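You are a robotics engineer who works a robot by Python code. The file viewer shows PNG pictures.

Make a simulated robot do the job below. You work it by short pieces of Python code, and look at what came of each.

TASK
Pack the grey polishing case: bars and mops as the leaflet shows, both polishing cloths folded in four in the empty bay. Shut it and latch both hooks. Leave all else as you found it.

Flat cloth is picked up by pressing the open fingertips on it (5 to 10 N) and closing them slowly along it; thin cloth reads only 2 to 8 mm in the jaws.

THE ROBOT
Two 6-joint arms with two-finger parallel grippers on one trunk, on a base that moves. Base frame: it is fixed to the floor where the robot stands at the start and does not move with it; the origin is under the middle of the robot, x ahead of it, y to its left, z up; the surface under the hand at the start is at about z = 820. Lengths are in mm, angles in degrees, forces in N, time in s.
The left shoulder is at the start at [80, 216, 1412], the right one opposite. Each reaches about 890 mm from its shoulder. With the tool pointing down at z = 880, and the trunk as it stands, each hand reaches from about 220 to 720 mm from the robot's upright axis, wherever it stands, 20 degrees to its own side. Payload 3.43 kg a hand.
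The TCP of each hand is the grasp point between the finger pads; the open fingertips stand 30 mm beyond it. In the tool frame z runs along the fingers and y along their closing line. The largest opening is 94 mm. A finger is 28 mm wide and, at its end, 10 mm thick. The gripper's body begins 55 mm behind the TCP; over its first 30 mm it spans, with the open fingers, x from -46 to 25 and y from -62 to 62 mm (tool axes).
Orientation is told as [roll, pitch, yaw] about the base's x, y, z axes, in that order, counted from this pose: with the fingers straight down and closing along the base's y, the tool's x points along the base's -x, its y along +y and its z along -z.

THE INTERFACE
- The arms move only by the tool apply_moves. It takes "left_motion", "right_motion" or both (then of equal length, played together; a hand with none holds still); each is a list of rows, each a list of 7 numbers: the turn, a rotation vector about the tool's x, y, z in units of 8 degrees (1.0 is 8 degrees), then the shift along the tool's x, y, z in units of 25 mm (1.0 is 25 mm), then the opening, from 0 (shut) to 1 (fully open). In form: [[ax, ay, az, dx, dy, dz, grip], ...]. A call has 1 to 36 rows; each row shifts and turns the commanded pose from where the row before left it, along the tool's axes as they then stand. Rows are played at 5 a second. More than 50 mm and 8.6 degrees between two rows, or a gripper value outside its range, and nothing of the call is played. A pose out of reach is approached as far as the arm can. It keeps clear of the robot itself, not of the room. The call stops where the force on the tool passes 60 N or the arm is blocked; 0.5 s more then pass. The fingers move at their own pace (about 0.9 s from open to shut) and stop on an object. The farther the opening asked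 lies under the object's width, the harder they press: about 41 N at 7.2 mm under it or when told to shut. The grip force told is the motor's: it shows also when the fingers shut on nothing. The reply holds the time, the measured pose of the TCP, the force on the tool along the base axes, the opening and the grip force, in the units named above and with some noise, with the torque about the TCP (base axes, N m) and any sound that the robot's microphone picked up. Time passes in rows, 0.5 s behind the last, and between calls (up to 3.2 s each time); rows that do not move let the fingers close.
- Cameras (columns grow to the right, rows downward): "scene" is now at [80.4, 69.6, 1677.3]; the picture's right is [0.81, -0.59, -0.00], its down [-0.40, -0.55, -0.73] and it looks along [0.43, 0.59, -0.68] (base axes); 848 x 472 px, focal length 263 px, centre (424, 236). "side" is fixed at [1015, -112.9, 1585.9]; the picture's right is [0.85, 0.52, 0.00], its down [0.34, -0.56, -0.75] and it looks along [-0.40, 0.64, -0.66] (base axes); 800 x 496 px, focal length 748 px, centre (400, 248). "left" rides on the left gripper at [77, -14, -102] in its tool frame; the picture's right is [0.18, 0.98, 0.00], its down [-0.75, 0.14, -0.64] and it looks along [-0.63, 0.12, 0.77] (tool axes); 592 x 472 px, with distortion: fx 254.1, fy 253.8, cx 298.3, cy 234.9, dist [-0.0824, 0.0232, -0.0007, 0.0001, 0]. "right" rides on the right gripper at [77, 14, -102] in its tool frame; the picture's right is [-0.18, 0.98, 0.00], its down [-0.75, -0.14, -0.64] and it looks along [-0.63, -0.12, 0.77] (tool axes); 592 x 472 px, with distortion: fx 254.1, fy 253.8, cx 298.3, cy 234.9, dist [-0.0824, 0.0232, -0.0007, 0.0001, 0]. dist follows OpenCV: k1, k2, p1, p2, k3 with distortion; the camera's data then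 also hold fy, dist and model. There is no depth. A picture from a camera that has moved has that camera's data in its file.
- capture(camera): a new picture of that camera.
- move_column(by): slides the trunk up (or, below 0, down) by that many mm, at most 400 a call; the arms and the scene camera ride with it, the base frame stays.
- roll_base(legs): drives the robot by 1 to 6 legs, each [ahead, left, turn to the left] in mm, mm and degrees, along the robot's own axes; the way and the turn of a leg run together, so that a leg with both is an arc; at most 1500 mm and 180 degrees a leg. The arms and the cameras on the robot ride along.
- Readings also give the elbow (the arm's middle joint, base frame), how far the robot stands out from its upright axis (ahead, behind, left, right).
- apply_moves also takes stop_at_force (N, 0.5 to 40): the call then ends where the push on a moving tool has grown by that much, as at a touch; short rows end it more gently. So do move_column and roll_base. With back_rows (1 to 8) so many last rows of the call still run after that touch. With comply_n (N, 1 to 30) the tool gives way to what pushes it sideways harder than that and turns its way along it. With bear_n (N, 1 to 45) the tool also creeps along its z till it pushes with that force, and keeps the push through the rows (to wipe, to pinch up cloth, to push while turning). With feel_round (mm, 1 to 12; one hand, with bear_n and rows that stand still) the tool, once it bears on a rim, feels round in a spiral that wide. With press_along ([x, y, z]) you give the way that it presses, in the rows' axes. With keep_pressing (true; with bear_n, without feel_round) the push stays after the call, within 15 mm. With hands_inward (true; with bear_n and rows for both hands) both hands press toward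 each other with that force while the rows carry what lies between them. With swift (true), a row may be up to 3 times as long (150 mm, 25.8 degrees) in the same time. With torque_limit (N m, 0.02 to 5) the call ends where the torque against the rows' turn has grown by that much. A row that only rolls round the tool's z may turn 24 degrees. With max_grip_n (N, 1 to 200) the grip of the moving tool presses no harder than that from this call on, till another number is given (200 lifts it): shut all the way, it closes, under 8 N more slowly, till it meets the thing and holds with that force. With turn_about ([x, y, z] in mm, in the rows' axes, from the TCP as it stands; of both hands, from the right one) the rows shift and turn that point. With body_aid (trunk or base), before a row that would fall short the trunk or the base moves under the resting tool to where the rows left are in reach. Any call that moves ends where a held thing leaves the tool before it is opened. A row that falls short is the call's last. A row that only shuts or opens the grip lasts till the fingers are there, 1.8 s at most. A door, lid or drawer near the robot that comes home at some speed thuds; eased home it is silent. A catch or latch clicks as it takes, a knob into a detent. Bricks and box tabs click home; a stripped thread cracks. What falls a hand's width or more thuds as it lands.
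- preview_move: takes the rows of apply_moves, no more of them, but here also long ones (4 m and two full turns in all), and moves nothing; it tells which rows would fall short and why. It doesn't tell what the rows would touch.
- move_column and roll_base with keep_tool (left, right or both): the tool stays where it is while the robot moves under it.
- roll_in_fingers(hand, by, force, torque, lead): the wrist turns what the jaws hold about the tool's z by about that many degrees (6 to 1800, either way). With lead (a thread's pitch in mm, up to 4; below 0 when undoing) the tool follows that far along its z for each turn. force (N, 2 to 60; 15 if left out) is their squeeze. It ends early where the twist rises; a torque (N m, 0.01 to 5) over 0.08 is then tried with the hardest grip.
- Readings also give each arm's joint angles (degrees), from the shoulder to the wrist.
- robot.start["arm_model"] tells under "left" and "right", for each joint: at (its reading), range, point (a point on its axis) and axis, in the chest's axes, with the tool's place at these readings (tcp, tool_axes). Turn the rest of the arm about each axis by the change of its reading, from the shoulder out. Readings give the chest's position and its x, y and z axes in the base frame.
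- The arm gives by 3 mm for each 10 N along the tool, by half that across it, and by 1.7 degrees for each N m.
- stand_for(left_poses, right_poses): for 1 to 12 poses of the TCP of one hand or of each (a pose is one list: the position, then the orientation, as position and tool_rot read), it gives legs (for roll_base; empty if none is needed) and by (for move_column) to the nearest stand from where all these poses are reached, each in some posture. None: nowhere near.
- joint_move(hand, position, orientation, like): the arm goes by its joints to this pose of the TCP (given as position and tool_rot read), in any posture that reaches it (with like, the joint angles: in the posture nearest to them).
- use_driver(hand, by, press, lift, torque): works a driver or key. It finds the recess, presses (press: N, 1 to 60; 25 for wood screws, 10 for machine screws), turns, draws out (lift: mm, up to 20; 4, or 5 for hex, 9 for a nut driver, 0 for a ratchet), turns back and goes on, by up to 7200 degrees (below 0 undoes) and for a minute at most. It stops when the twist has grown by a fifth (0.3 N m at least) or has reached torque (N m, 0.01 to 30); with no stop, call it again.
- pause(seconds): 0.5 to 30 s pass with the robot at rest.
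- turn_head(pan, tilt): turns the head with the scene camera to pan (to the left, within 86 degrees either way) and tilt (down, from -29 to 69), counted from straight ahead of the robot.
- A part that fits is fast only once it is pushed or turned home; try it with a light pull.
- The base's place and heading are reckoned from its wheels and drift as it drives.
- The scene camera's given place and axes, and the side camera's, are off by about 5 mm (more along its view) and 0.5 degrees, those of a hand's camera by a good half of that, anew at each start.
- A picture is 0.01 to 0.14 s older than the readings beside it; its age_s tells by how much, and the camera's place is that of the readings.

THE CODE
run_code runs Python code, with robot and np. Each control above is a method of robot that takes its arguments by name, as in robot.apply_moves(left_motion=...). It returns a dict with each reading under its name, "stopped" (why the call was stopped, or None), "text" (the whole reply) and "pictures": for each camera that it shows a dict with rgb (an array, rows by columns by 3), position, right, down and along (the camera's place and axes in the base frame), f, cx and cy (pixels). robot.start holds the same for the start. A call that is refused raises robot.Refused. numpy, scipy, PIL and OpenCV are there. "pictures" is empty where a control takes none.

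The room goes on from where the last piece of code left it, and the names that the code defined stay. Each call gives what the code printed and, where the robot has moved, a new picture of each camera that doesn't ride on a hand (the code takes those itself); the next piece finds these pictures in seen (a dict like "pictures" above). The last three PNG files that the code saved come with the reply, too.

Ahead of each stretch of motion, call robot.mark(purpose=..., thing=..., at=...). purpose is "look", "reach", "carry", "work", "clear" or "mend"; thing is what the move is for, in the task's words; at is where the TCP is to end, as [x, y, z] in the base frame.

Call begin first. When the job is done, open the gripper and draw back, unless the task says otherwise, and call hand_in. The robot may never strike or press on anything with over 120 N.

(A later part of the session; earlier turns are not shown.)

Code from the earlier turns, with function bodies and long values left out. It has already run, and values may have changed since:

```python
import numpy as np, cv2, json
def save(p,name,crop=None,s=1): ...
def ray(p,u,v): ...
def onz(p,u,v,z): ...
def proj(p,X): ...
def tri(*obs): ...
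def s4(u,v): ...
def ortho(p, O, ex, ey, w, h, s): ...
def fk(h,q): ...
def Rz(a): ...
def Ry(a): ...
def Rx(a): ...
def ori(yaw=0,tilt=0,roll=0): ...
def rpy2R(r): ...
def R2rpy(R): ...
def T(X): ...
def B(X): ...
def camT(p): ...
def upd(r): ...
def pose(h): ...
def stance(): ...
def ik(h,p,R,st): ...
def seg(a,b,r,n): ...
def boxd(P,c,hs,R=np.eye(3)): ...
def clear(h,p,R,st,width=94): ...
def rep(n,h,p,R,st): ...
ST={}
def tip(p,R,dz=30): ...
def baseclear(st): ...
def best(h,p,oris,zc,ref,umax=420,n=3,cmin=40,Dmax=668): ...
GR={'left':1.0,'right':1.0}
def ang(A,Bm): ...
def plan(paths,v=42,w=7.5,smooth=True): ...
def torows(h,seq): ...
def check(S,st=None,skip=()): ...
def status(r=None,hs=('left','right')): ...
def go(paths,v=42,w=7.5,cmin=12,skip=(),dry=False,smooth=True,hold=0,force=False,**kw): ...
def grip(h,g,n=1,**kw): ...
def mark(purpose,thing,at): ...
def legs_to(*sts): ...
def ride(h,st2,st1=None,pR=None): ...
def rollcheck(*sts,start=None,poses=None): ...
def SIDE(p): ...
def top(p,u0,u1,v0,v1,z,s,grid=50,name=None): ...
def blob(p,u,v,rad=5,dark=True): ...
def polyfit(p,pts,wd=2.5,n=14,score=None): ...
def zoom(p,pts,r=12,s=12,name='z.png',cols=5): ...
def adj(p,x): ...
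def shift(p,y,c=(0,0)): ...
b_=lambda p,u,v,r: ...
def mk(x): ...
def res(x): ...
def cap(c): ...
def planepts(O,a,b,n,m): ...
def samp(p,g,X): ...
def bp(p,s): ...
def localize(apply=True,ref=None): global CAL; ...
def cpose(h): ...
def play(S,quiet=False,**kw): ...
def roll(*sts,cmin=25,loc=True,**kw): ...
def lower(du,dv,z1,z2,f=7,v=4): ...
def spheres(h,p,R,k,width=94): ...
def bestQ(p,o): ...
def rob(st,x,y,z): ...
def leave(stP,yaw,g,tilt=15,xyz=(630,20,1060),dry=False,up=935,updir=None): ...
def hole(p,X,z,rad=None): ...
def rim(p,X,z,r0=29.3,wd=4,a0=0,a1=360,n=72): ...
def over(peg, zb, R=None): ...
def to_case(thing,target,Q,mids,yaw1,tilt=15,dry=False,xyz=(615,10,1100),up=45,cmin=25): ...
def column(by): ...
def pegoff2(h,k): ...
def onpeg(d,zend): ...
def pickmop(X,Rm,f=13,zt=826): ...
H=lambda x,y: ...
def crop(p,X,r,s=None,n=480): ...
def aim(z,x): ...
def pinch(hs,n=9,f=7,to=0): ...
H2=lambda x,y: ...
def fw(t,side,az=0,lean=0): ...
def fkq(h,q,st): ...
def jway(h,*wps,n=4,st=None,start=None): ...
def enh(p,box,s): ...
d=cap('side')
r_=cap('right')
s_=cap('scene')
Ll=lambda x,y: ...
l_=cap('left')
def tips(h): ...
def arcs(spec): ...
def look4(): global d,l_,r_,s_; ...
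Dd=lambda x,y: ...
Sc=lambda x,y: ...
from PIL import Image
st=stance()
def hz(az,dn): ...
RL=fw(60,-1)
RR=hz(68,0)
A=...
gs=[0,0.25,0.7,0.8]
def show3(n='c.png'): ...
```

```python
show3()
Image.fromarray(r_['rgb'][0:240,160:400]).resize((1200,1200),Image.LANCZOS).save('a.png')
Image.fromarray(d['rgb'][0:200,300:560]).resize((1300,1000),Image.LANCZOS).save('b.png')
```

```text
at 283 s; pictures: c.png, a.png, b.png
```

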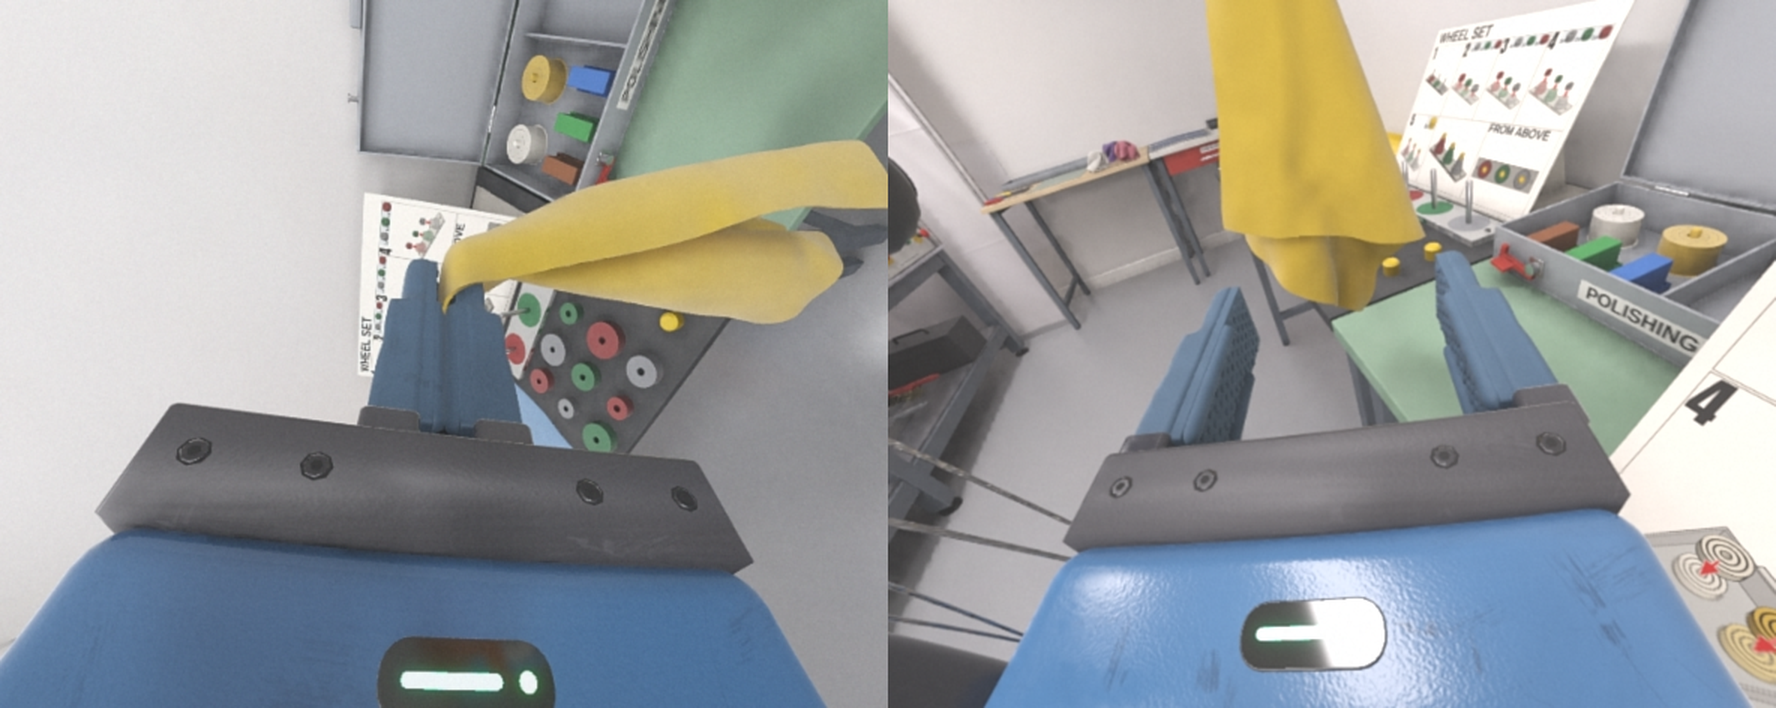

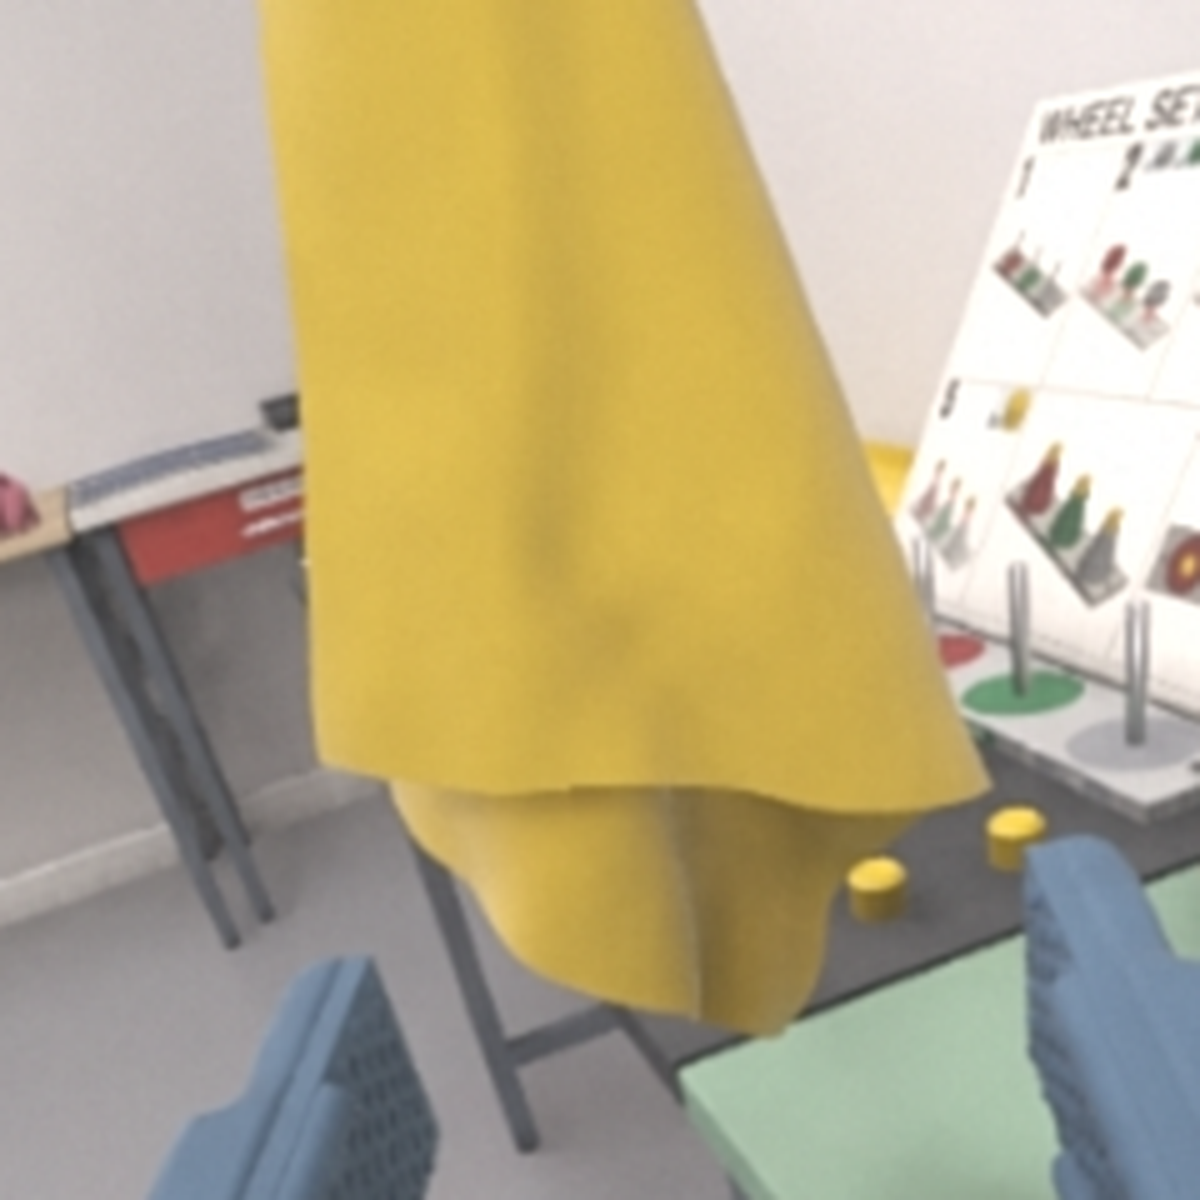

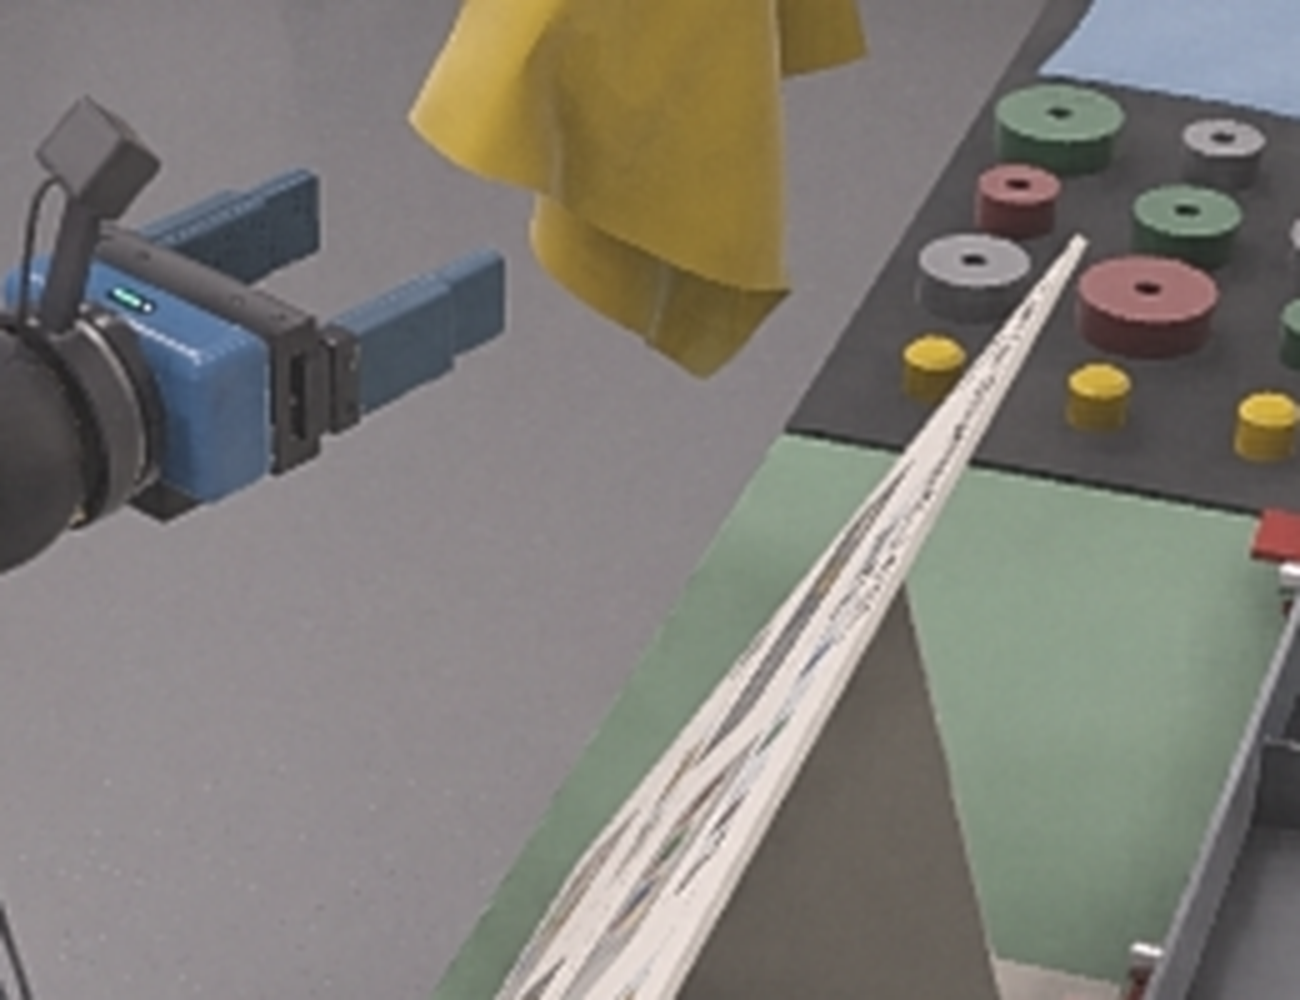

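```python
print('A',tri((r_,223.6,153),(d,382.4,24)))
print('fold',tri((r_,358,158),(d,458,58.4)))
print('D',tri((r_,314,207),(d,441,75.6)))
r0,d0=r_,d
show3()
Image.fromarray(r_['rgb'][0:240,160:400]).resize((1200,1200),Image.LANCZOS).save('a.png')
Image.fromarray(d['rgb'][0:200,300:560]).resize((1300,1000),Image.LANCZOS).save('b.png')
```

```text
A (array([ 517.9,  853.3, 1020. ]), [3.008832683770451, 3.0088326837703945])
fold (array([653.4, 872.9, 966. ]), [0.3236803486699827, 0.32368034866978906])
D (array([608.2, 918.9, 896.8]), [3.749947059830638, 3.749947059830744])
at 288 s; pictures: c.png, a.png, b.png
```

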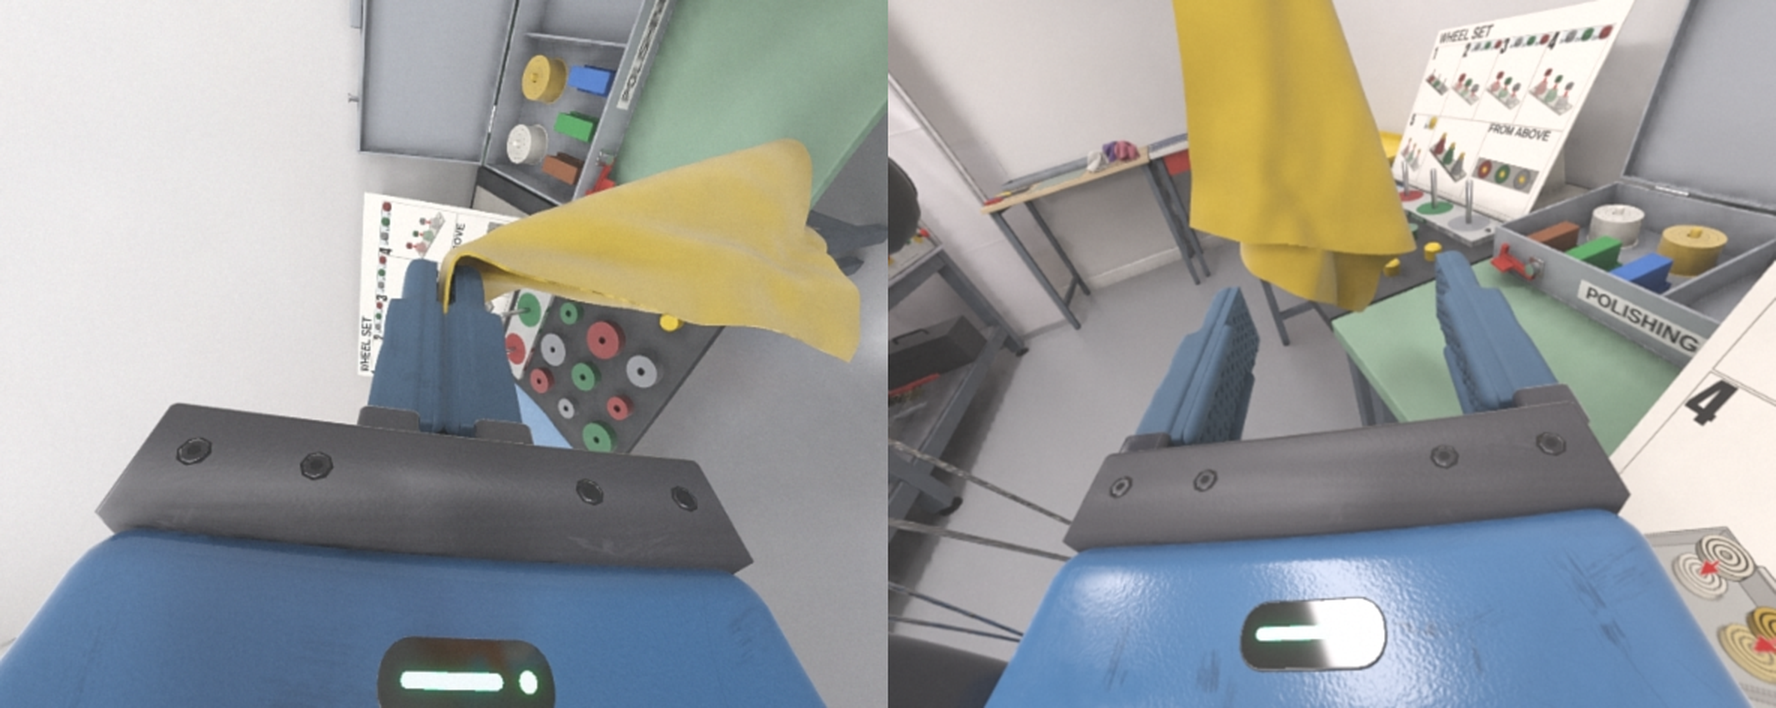

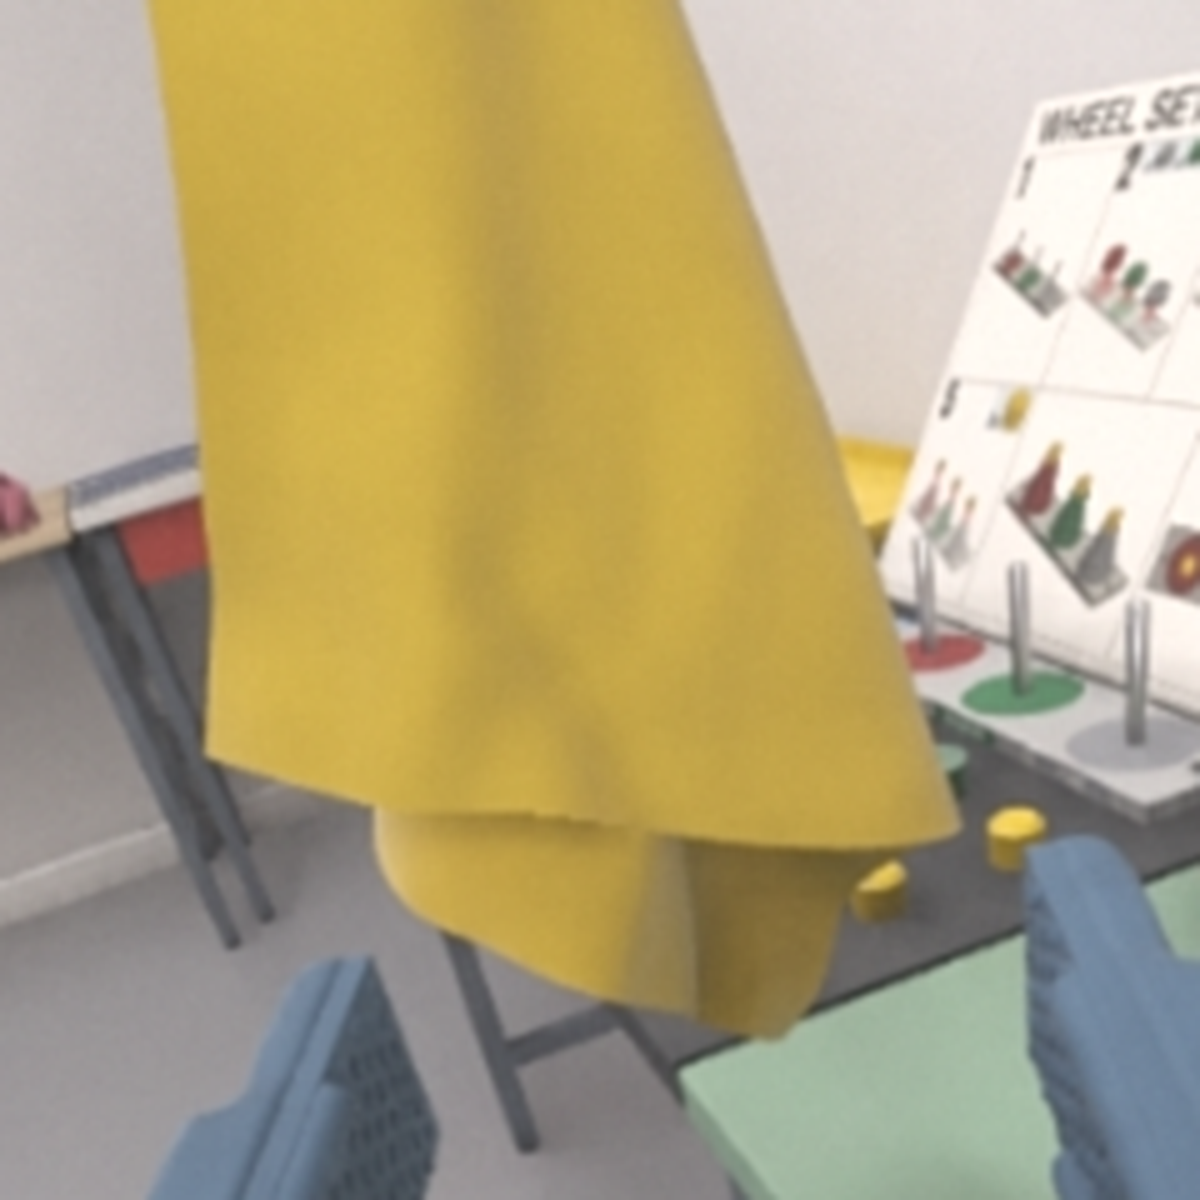

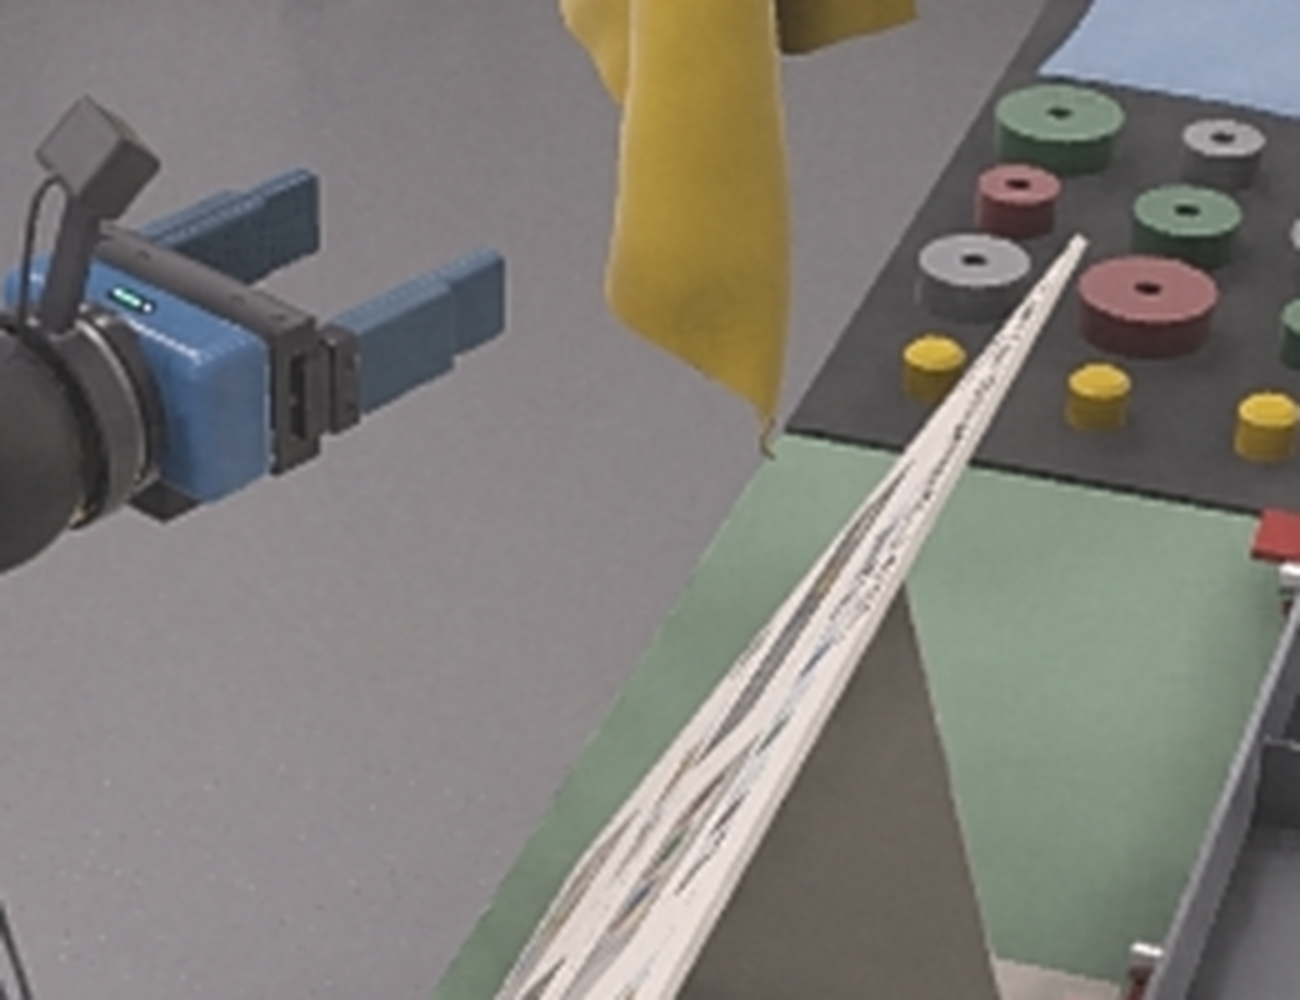

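```python
r=upd(robot.pause(seconds=15))
ims=[];PS=[]
for i in range(6):
    a=cap('right');b=cap('side');PS.append((a,b))
    ims.append(np.vstack([a['rgb'][0:240,160:400],cv2.resize(b['rgb'][0:120,360:500],(240,206))]))
Image.fromarray(np.hstack(ims)).resize((1900,588),Image.LANCZOS).save('a.png')
```

```text
at 315 s; pictures: scene, side, a.png
```

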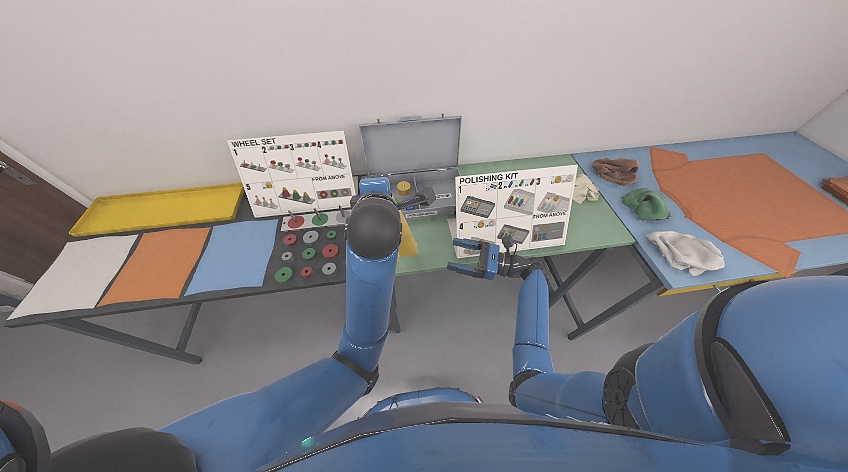

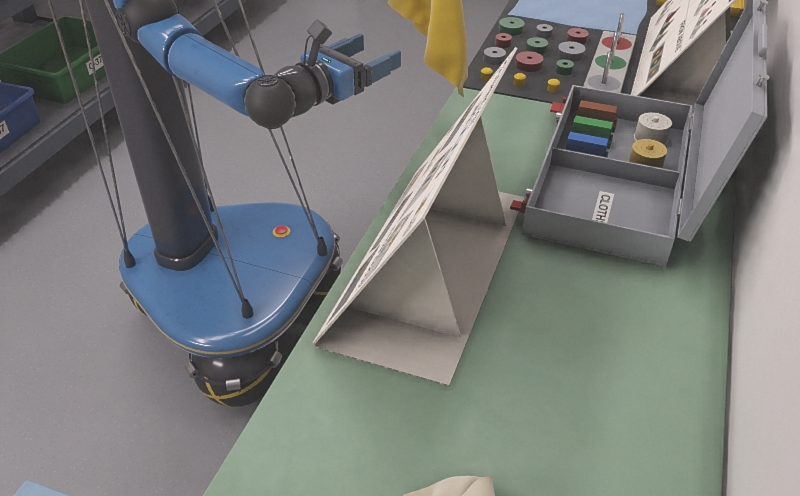

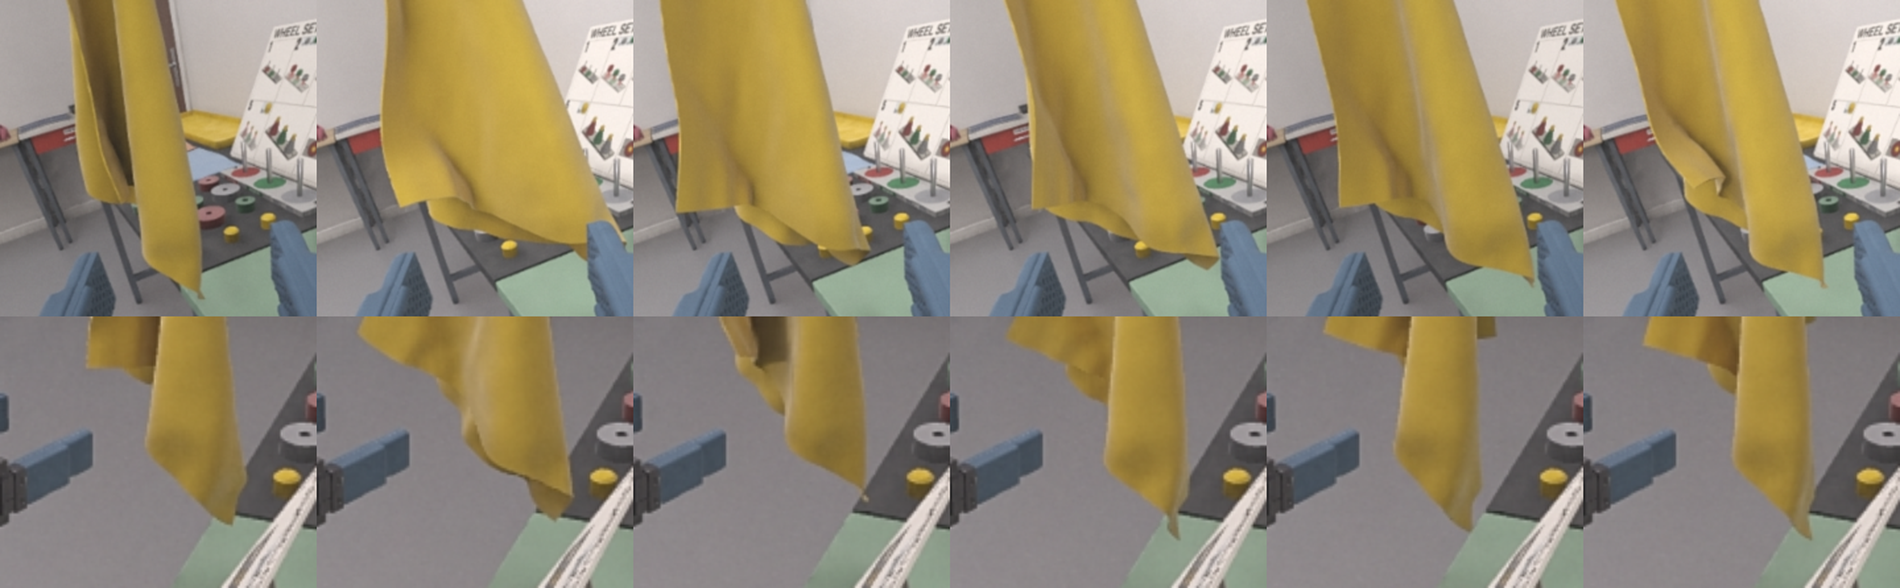

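```python
ims=[];ts=[]
for i in range(12):
    a=cap('left');ims.append(a['rgb'][70:290,260:592]);
im=np.vstack([np.hstack(ims[i*4:i*4+4]) for i in range(3)])
Image.fromarray(im).resize((1900,944),Image.LANCZOS).save('a.png')
ims=[]
for i in range(12):
    a=cap('right');ims.append(a['rgb'][0:240,160:400]);
im=np.vstack([np.hstack(ims[i*6:i*6+6]) for i in range(2)])
Image.fromarray(im).resize((1900,633),Image.LANCZOS).save('b.png')
```

```text
at 335 s; pictures: a.png, b.png
```

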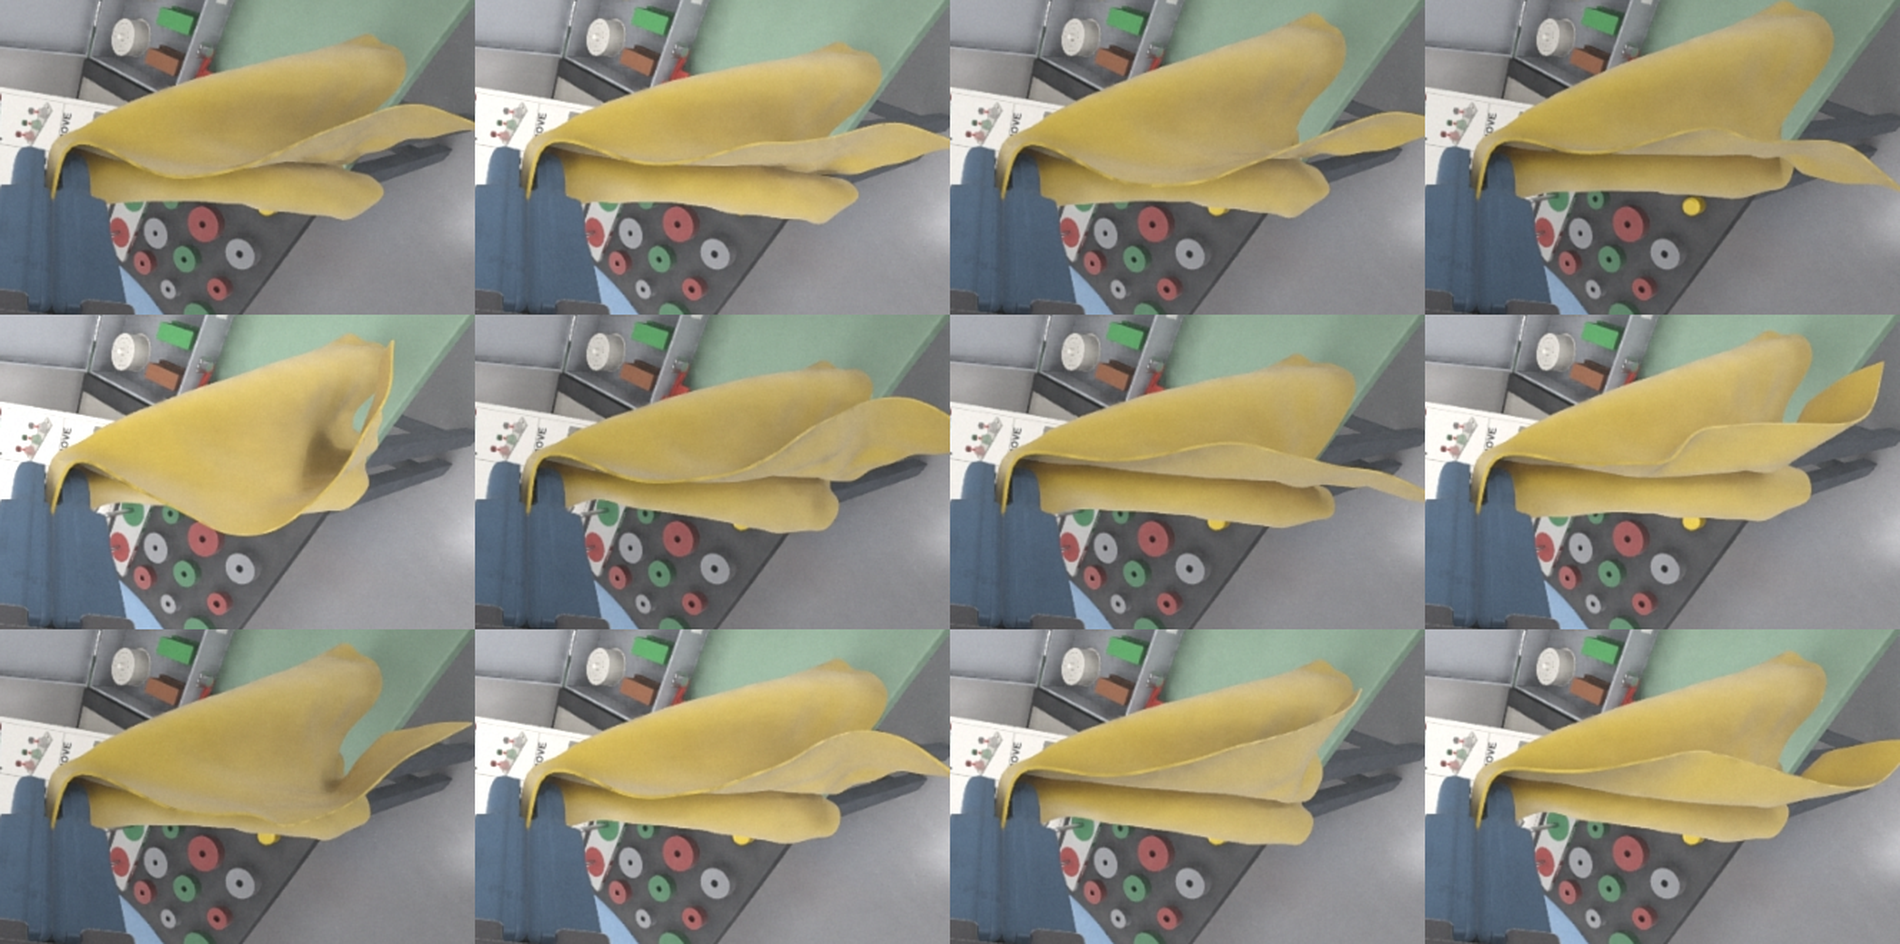

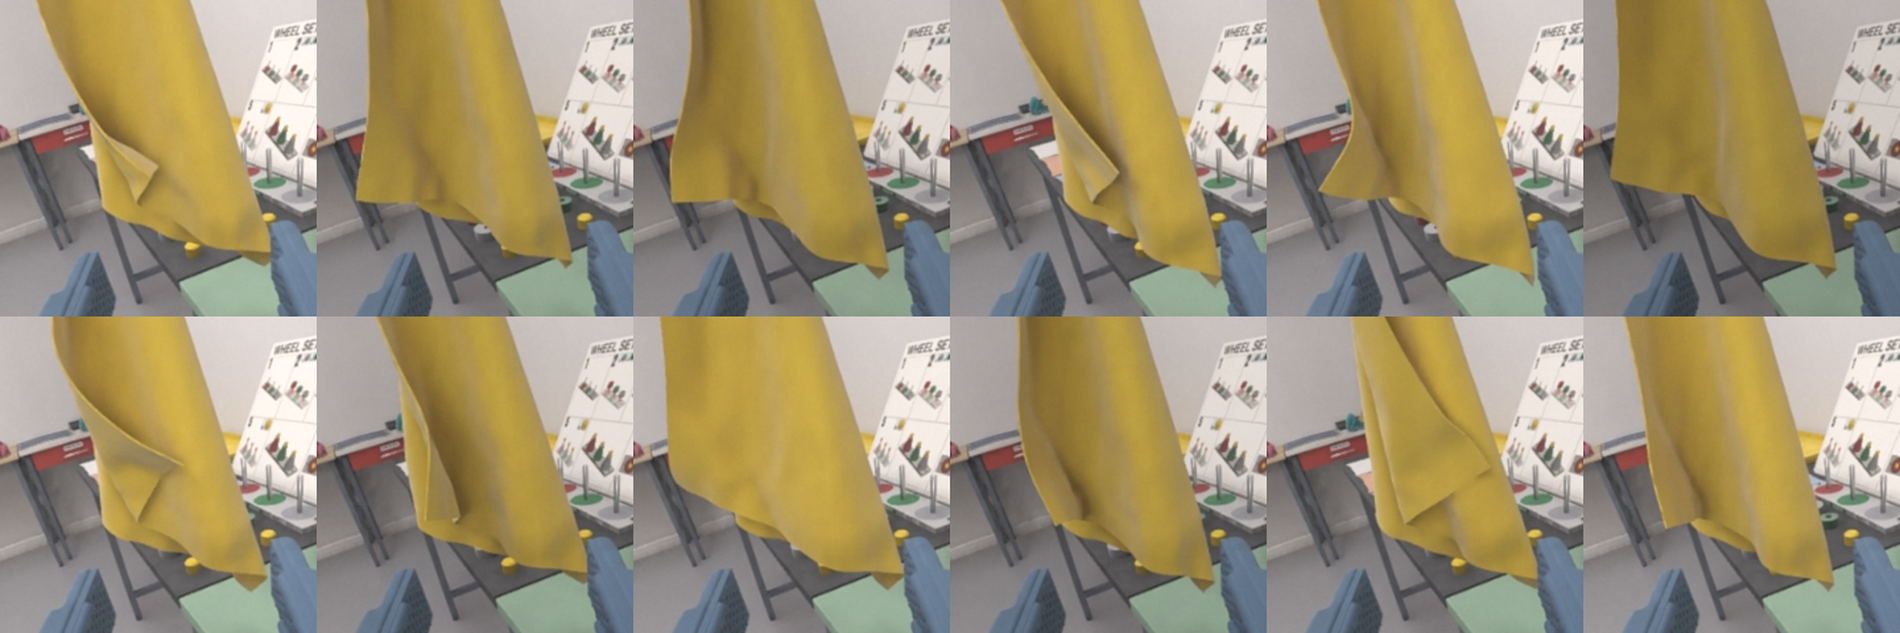

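```python
def lean(az,t,side=-1):
    a=np.radians(az);b=np.radians(t)
    z=np.array([np.cos(a)*np.sin(b),np.sin(a)*np.sin(b),-np.cos(b)])
    x=side*np.array([np.cos(a)*np.cos(b),np.sin(a)*np.cos(b),np.sin(b)])
    return aim(z,x)
st=stance()
print(ST.keys() if hasattr(ST,'keys') else ST)
for P in ([560,960,1200],[560,1000,1180],[540,1000,1150]):
  for az,t in ((0,40),(30,40),(45,40),(60,35),(30,25)):
    R=lean(az,t); rep('L%d %d %s'%(az,t,P),'left',tip(np.array(P,float),R),R,st)
print(robot.start['arm_model']['left'])
```

```text
dict_keys(['stopped', 'clock', 'left_position', 'left_tool_rot', 'left_wrist_force', 'left_ft_torque', 'left_gripper_width', 'left_grasp_force', 'left_joint angles', 'left_elbow', 'right_position', 'right_tool_rot', 'right_wrist_force', 'right_ft_torque', 'right_gripper_width', 'right_grasp_force', 'right_joint angles', 'right_elbow', 'trunk travel left (down, up)', 'robot x, y, heading', 'stands out', 'chest position', 'chest axes', 'head pan, tilt', "left joints allow a turn about the tool's z of", "right joints allow a turn about the tool's z of", 'left_mean force', 'right_mean force', 'stopped in row 9 (right hand)', 'stops so far', 'stopped in leg 1', 'stopped in row 6 (right hand)'])
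L0 40 [560, 960, 1200] left LIMIT D329 [ -30.   24.    0.  135.  -22. -121.   12.] [('leaflet', 312), ('leafsup', 396)]
L30 40 [560, 960, 1200] left LIMIT D388 [ -38.   29.    0.  124.  -46. -125.   31.] [('leaflet', 297), ('leafsup', 386)]
L45 40 [560, 960, 1200] left LIMIT D426 [ -39.   33.    0.  116.  -54. -128.   41.] [('leaflet', 294), ('leafsup', 386)]
L60 35 [560, 960, 1200] left LIMIT D462 [ -37.   38.    0.  108.  -55. -136.   53.] [('leaflet', 294), ('leafsup', 390)]
L30 25 [560, 960, 1200] left LIMIT D409 [ -31.   36.    0.  119.  -33. -137.   33.] [('leaflet', 298), ('leafsup', 388)]
L0 40 [560, 1000, 1180] left LIMIT D315 [ -23.   19.    0.  138.  -16. -118.   10.] [('leaflet', 330), ('leafsup', 414)]
L30 40 [560, 1000, 1180] left LIMIT D367 [ -33.   24.    0.  128.  -43. -123.   30.] [('leaflet', 318), ('leafsup', 405)]
L45 40 [560, 1000, 1180] left LIMIT D404 [ -35.   28.    0.  120.  -52. -126.   40.] [('leaflet', 315), ('leafsup', 405)]
L60 35 [560, 1000, 1180] left LIMIT D441 [ -33.   33.    0.  113.  -53. -134.   51.] [('leaflet', 317), ('leafsup', 410)]
L30 25 [560, 1000, 1180] left LIMIT D390 [ -26.   31.    0.  123.  -30. -136.   31.] [('leaflet', 318), ('leafsup', 406)]
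L0 40 [540, 1000, 1150] left ok D303 [ -25.   12.    0.  140.  -17. -114.   12.] [('leaflet', 332), ('leafsup', 408)]
L30 40 [540, 1000, 1150] left LIMIT D356 [ -35.   18.    0.  130.  -42. -120.   33.] [('leaflet', 319), ('leafsup', 398)]
L45 40 [540, 1000, 1150] left LIMIT D393 [ -37.   22.    0.  123.  -51. -125.   44.] [('leaflet', 317), ('leafsup', 398)]
L60 35 [540, 1000, 1150] left LIMIT D428 [ -35.   28.    0.  115.  -51. -133.   54.] [('leaflet', 319), ('leafsup', 403)]
L30 25 [540, 1000, 1150] left LIMIT D375 [ -28.   25.    0.  126.  -29. -134.   33.] [('leaflet', 320), ('leafsup', 399)]
{'at': [41.56, 13.6, 0.0, 100.34, 0.17, -113.91, -41.18], 'range': [[-107.0, 107.0], [-66.0, 124.0], [0.0, 0.0], [2.0, 147.0], [-164.0, 164.0], [-115.0, 115.0], [-172.0, 172.0]], 'point': [[79.7, 215.4, 102.1], [79.7, 215.5, 0.3], [98.8, 232.4, -105.4], [170.4, 295.9, -343.3], [251.2, 367.5, -335.9], [398.8, 498.4, -248.2], [399.0, 498.3, -318.2]], 'axis': [[-0.0002, -0.0001, 1.0], [0.6634, -0.7482, 0.0001], [0.0, 0.0, 0.0], [0.6634, -0.7482, 0.0001], [-0.6838, -0.6063, -0.4059], [0.6625, -0.749, 0.0028], [-0.0024, 0.0016, 1.0]], 'slides': [False, False, False, False, False, False, False], 'tcp': [399.3, 498.1, -453.2], 'tool_axes': [[-1.0, -0.0055, -0.0024], [-0.0055, 1.0, -0.0016], [0.0024, -0.0016, -1.0]]}
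at 335 s; pictures: none, as the robot has not moved
```

```python
RL=lean(28,50);RR=hz(45,0)
PLt=np.array([565,960,1170.]);PRt=np.array([450,820,930.])
rep('L','left',tip(PLt,RL),RL,st);rep('R','right',tip(PRt,RR),RR,st)
l0=tips('left');r0=tips('right')
A=arcs({'left':([l0+(PLt-l0)*f for f in (.33,.67,1)],RL,0),'right':([r0+(PRt-r0)*f for f in (.33,.67,1)],RR,0.95)})
go(A,dry=True,v=25,w=5)
```

```text
L left ok D385 [ -41.   20.    0.  124.  -50. -111.   36.] [('leaflet', 283), ('leafsup', 367)]
R right ok D509 [ 13. -26.   0.  97. 102. -60.  67.] [('leaflet', 182), ('leafsup', 281)]
check {'left': {'rows': 18, 'clear': (326, 'leaflet', 17), 'D': 385, 'bad': []}, 'right': {'rows': 18, 'clear': (127, 'leaflet', 0), 'D': 537, 'bad': []}, 'arms': 203}
at 335 s; pictures: none, as the robot has not moved
```

```python
mark('reach','yellow polishing cloth, second corner',A['right'][-1][0])
go(A,v=25,w=5)
def series(n=6,rb=(0,260,160,440),db=(0,200,330,520)):
    global PS
    ims=[];PS=[]
    for i in range(n):
        a=cap('right');b=cap('side');PS.append((a,b))
        x=a['rgb'][rb[0]:rb[1],rb[2]:rb[3]];y=b['rgb'][db[0]:db[1],db[2]:db[3]]
        ims.append(np.vstack([x,cv2.resize(y,(x.shape[1],int(y.shape[0]*x.shape[1]/y.shape[1])))]))
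    im=np.hstack(ims);Image.fromarray(im).resize((1900,int(1900*im.shape[0]/im.shape[1])),Image.LANCZOS).save('a.png')
series()
show3()
```

```text
left [ 544.4  950.8 1188.5] [ -0.2 -50.1  28. ] w 4.4 g 40.9 F [-0.5 -0.4  0.4]
right [429.3 799.2 929.9] [   5.7   89.7 -129.3] w 88.9 g 0.0 F [ 1.7 -1.1  3.3]
t 339.2 stopped None stance [  44.8  903.8    0.4 1412.3]
  > left joints allow a turn about the tool's z of: [200.0, -130.0]
  > right joints allow a turn about the tool's z of: [100.0, -240.0]
  > stops so far: 1
at 351 s; pictures: scene, side, a.png, c.png
```

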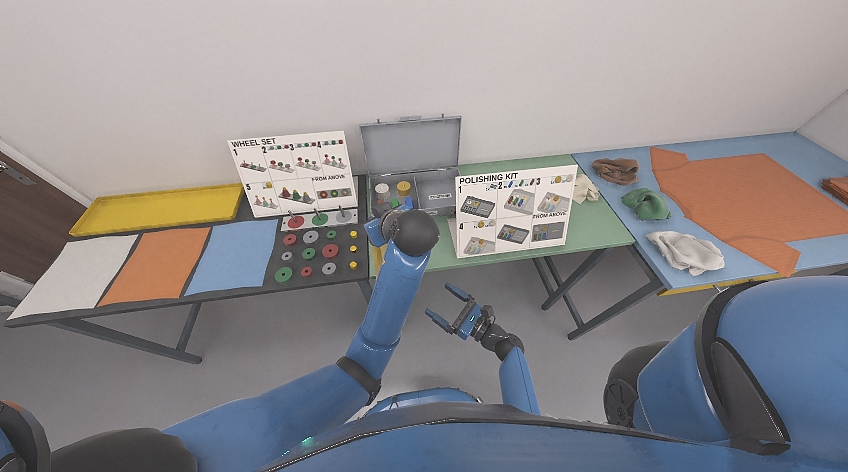

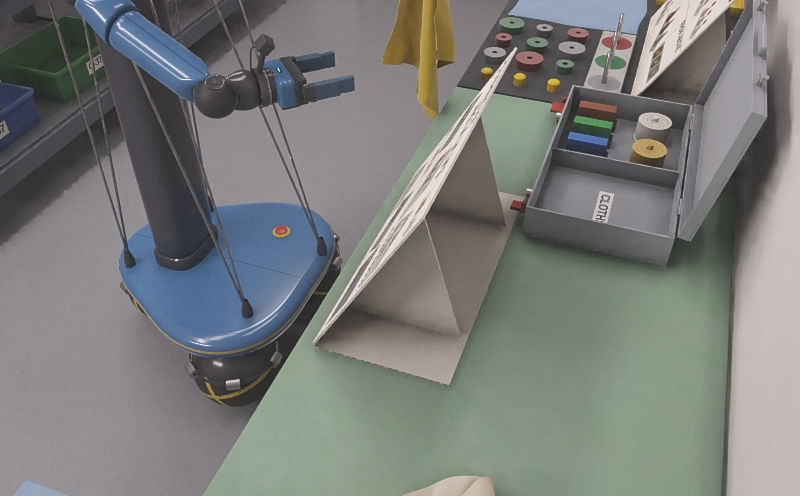

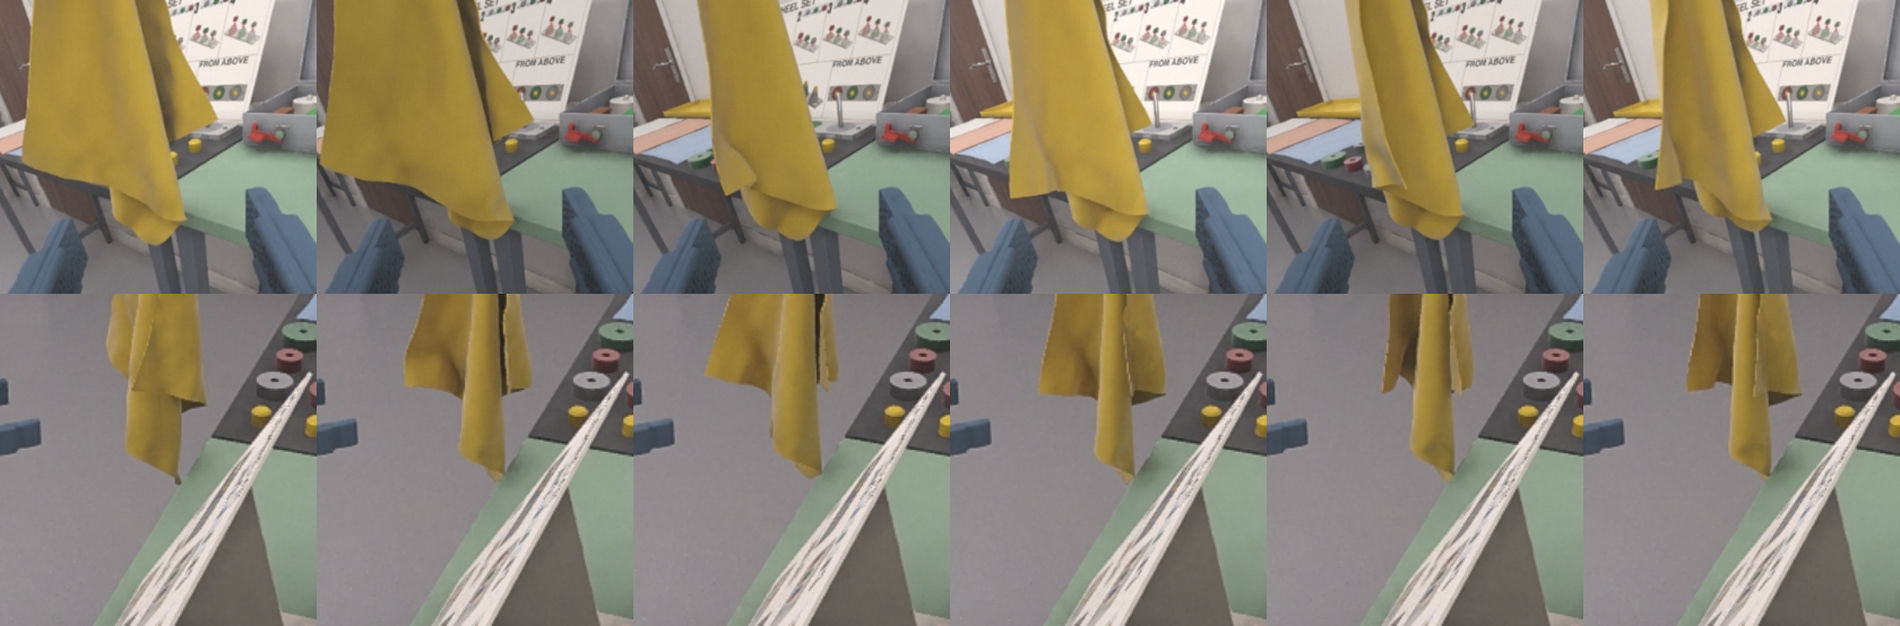

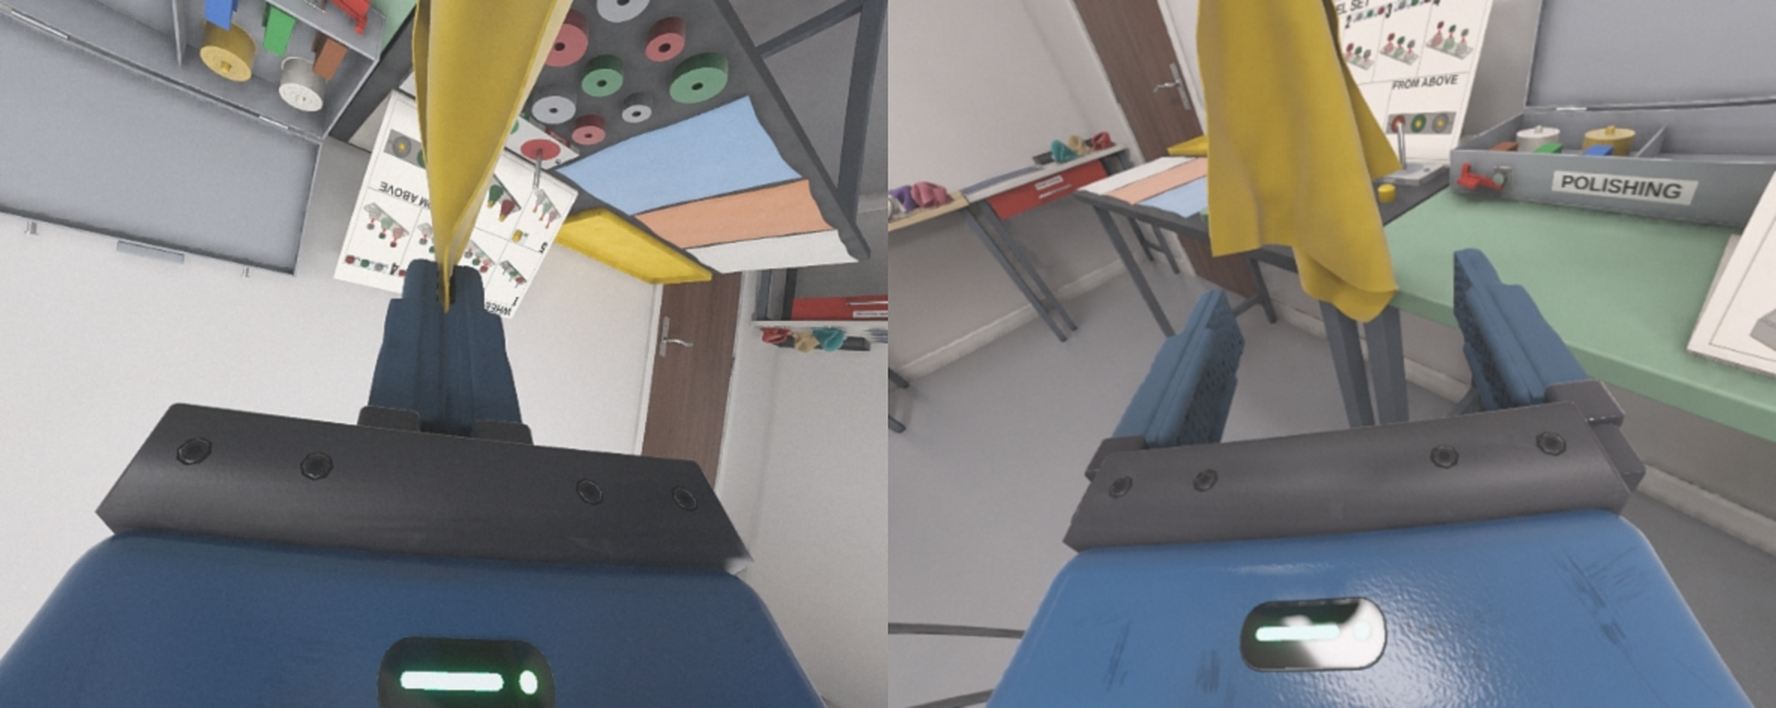

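```python
r=upd(robot.pause(seconds=15))
series()
print(tri((r_,215,165),(d,388,56)))
```

```text
(array([478.2, 980.9, 898.6]), [9.543650270381736, 9.543650270381784])
at 378 s; pictures: scene, side, a.png
```

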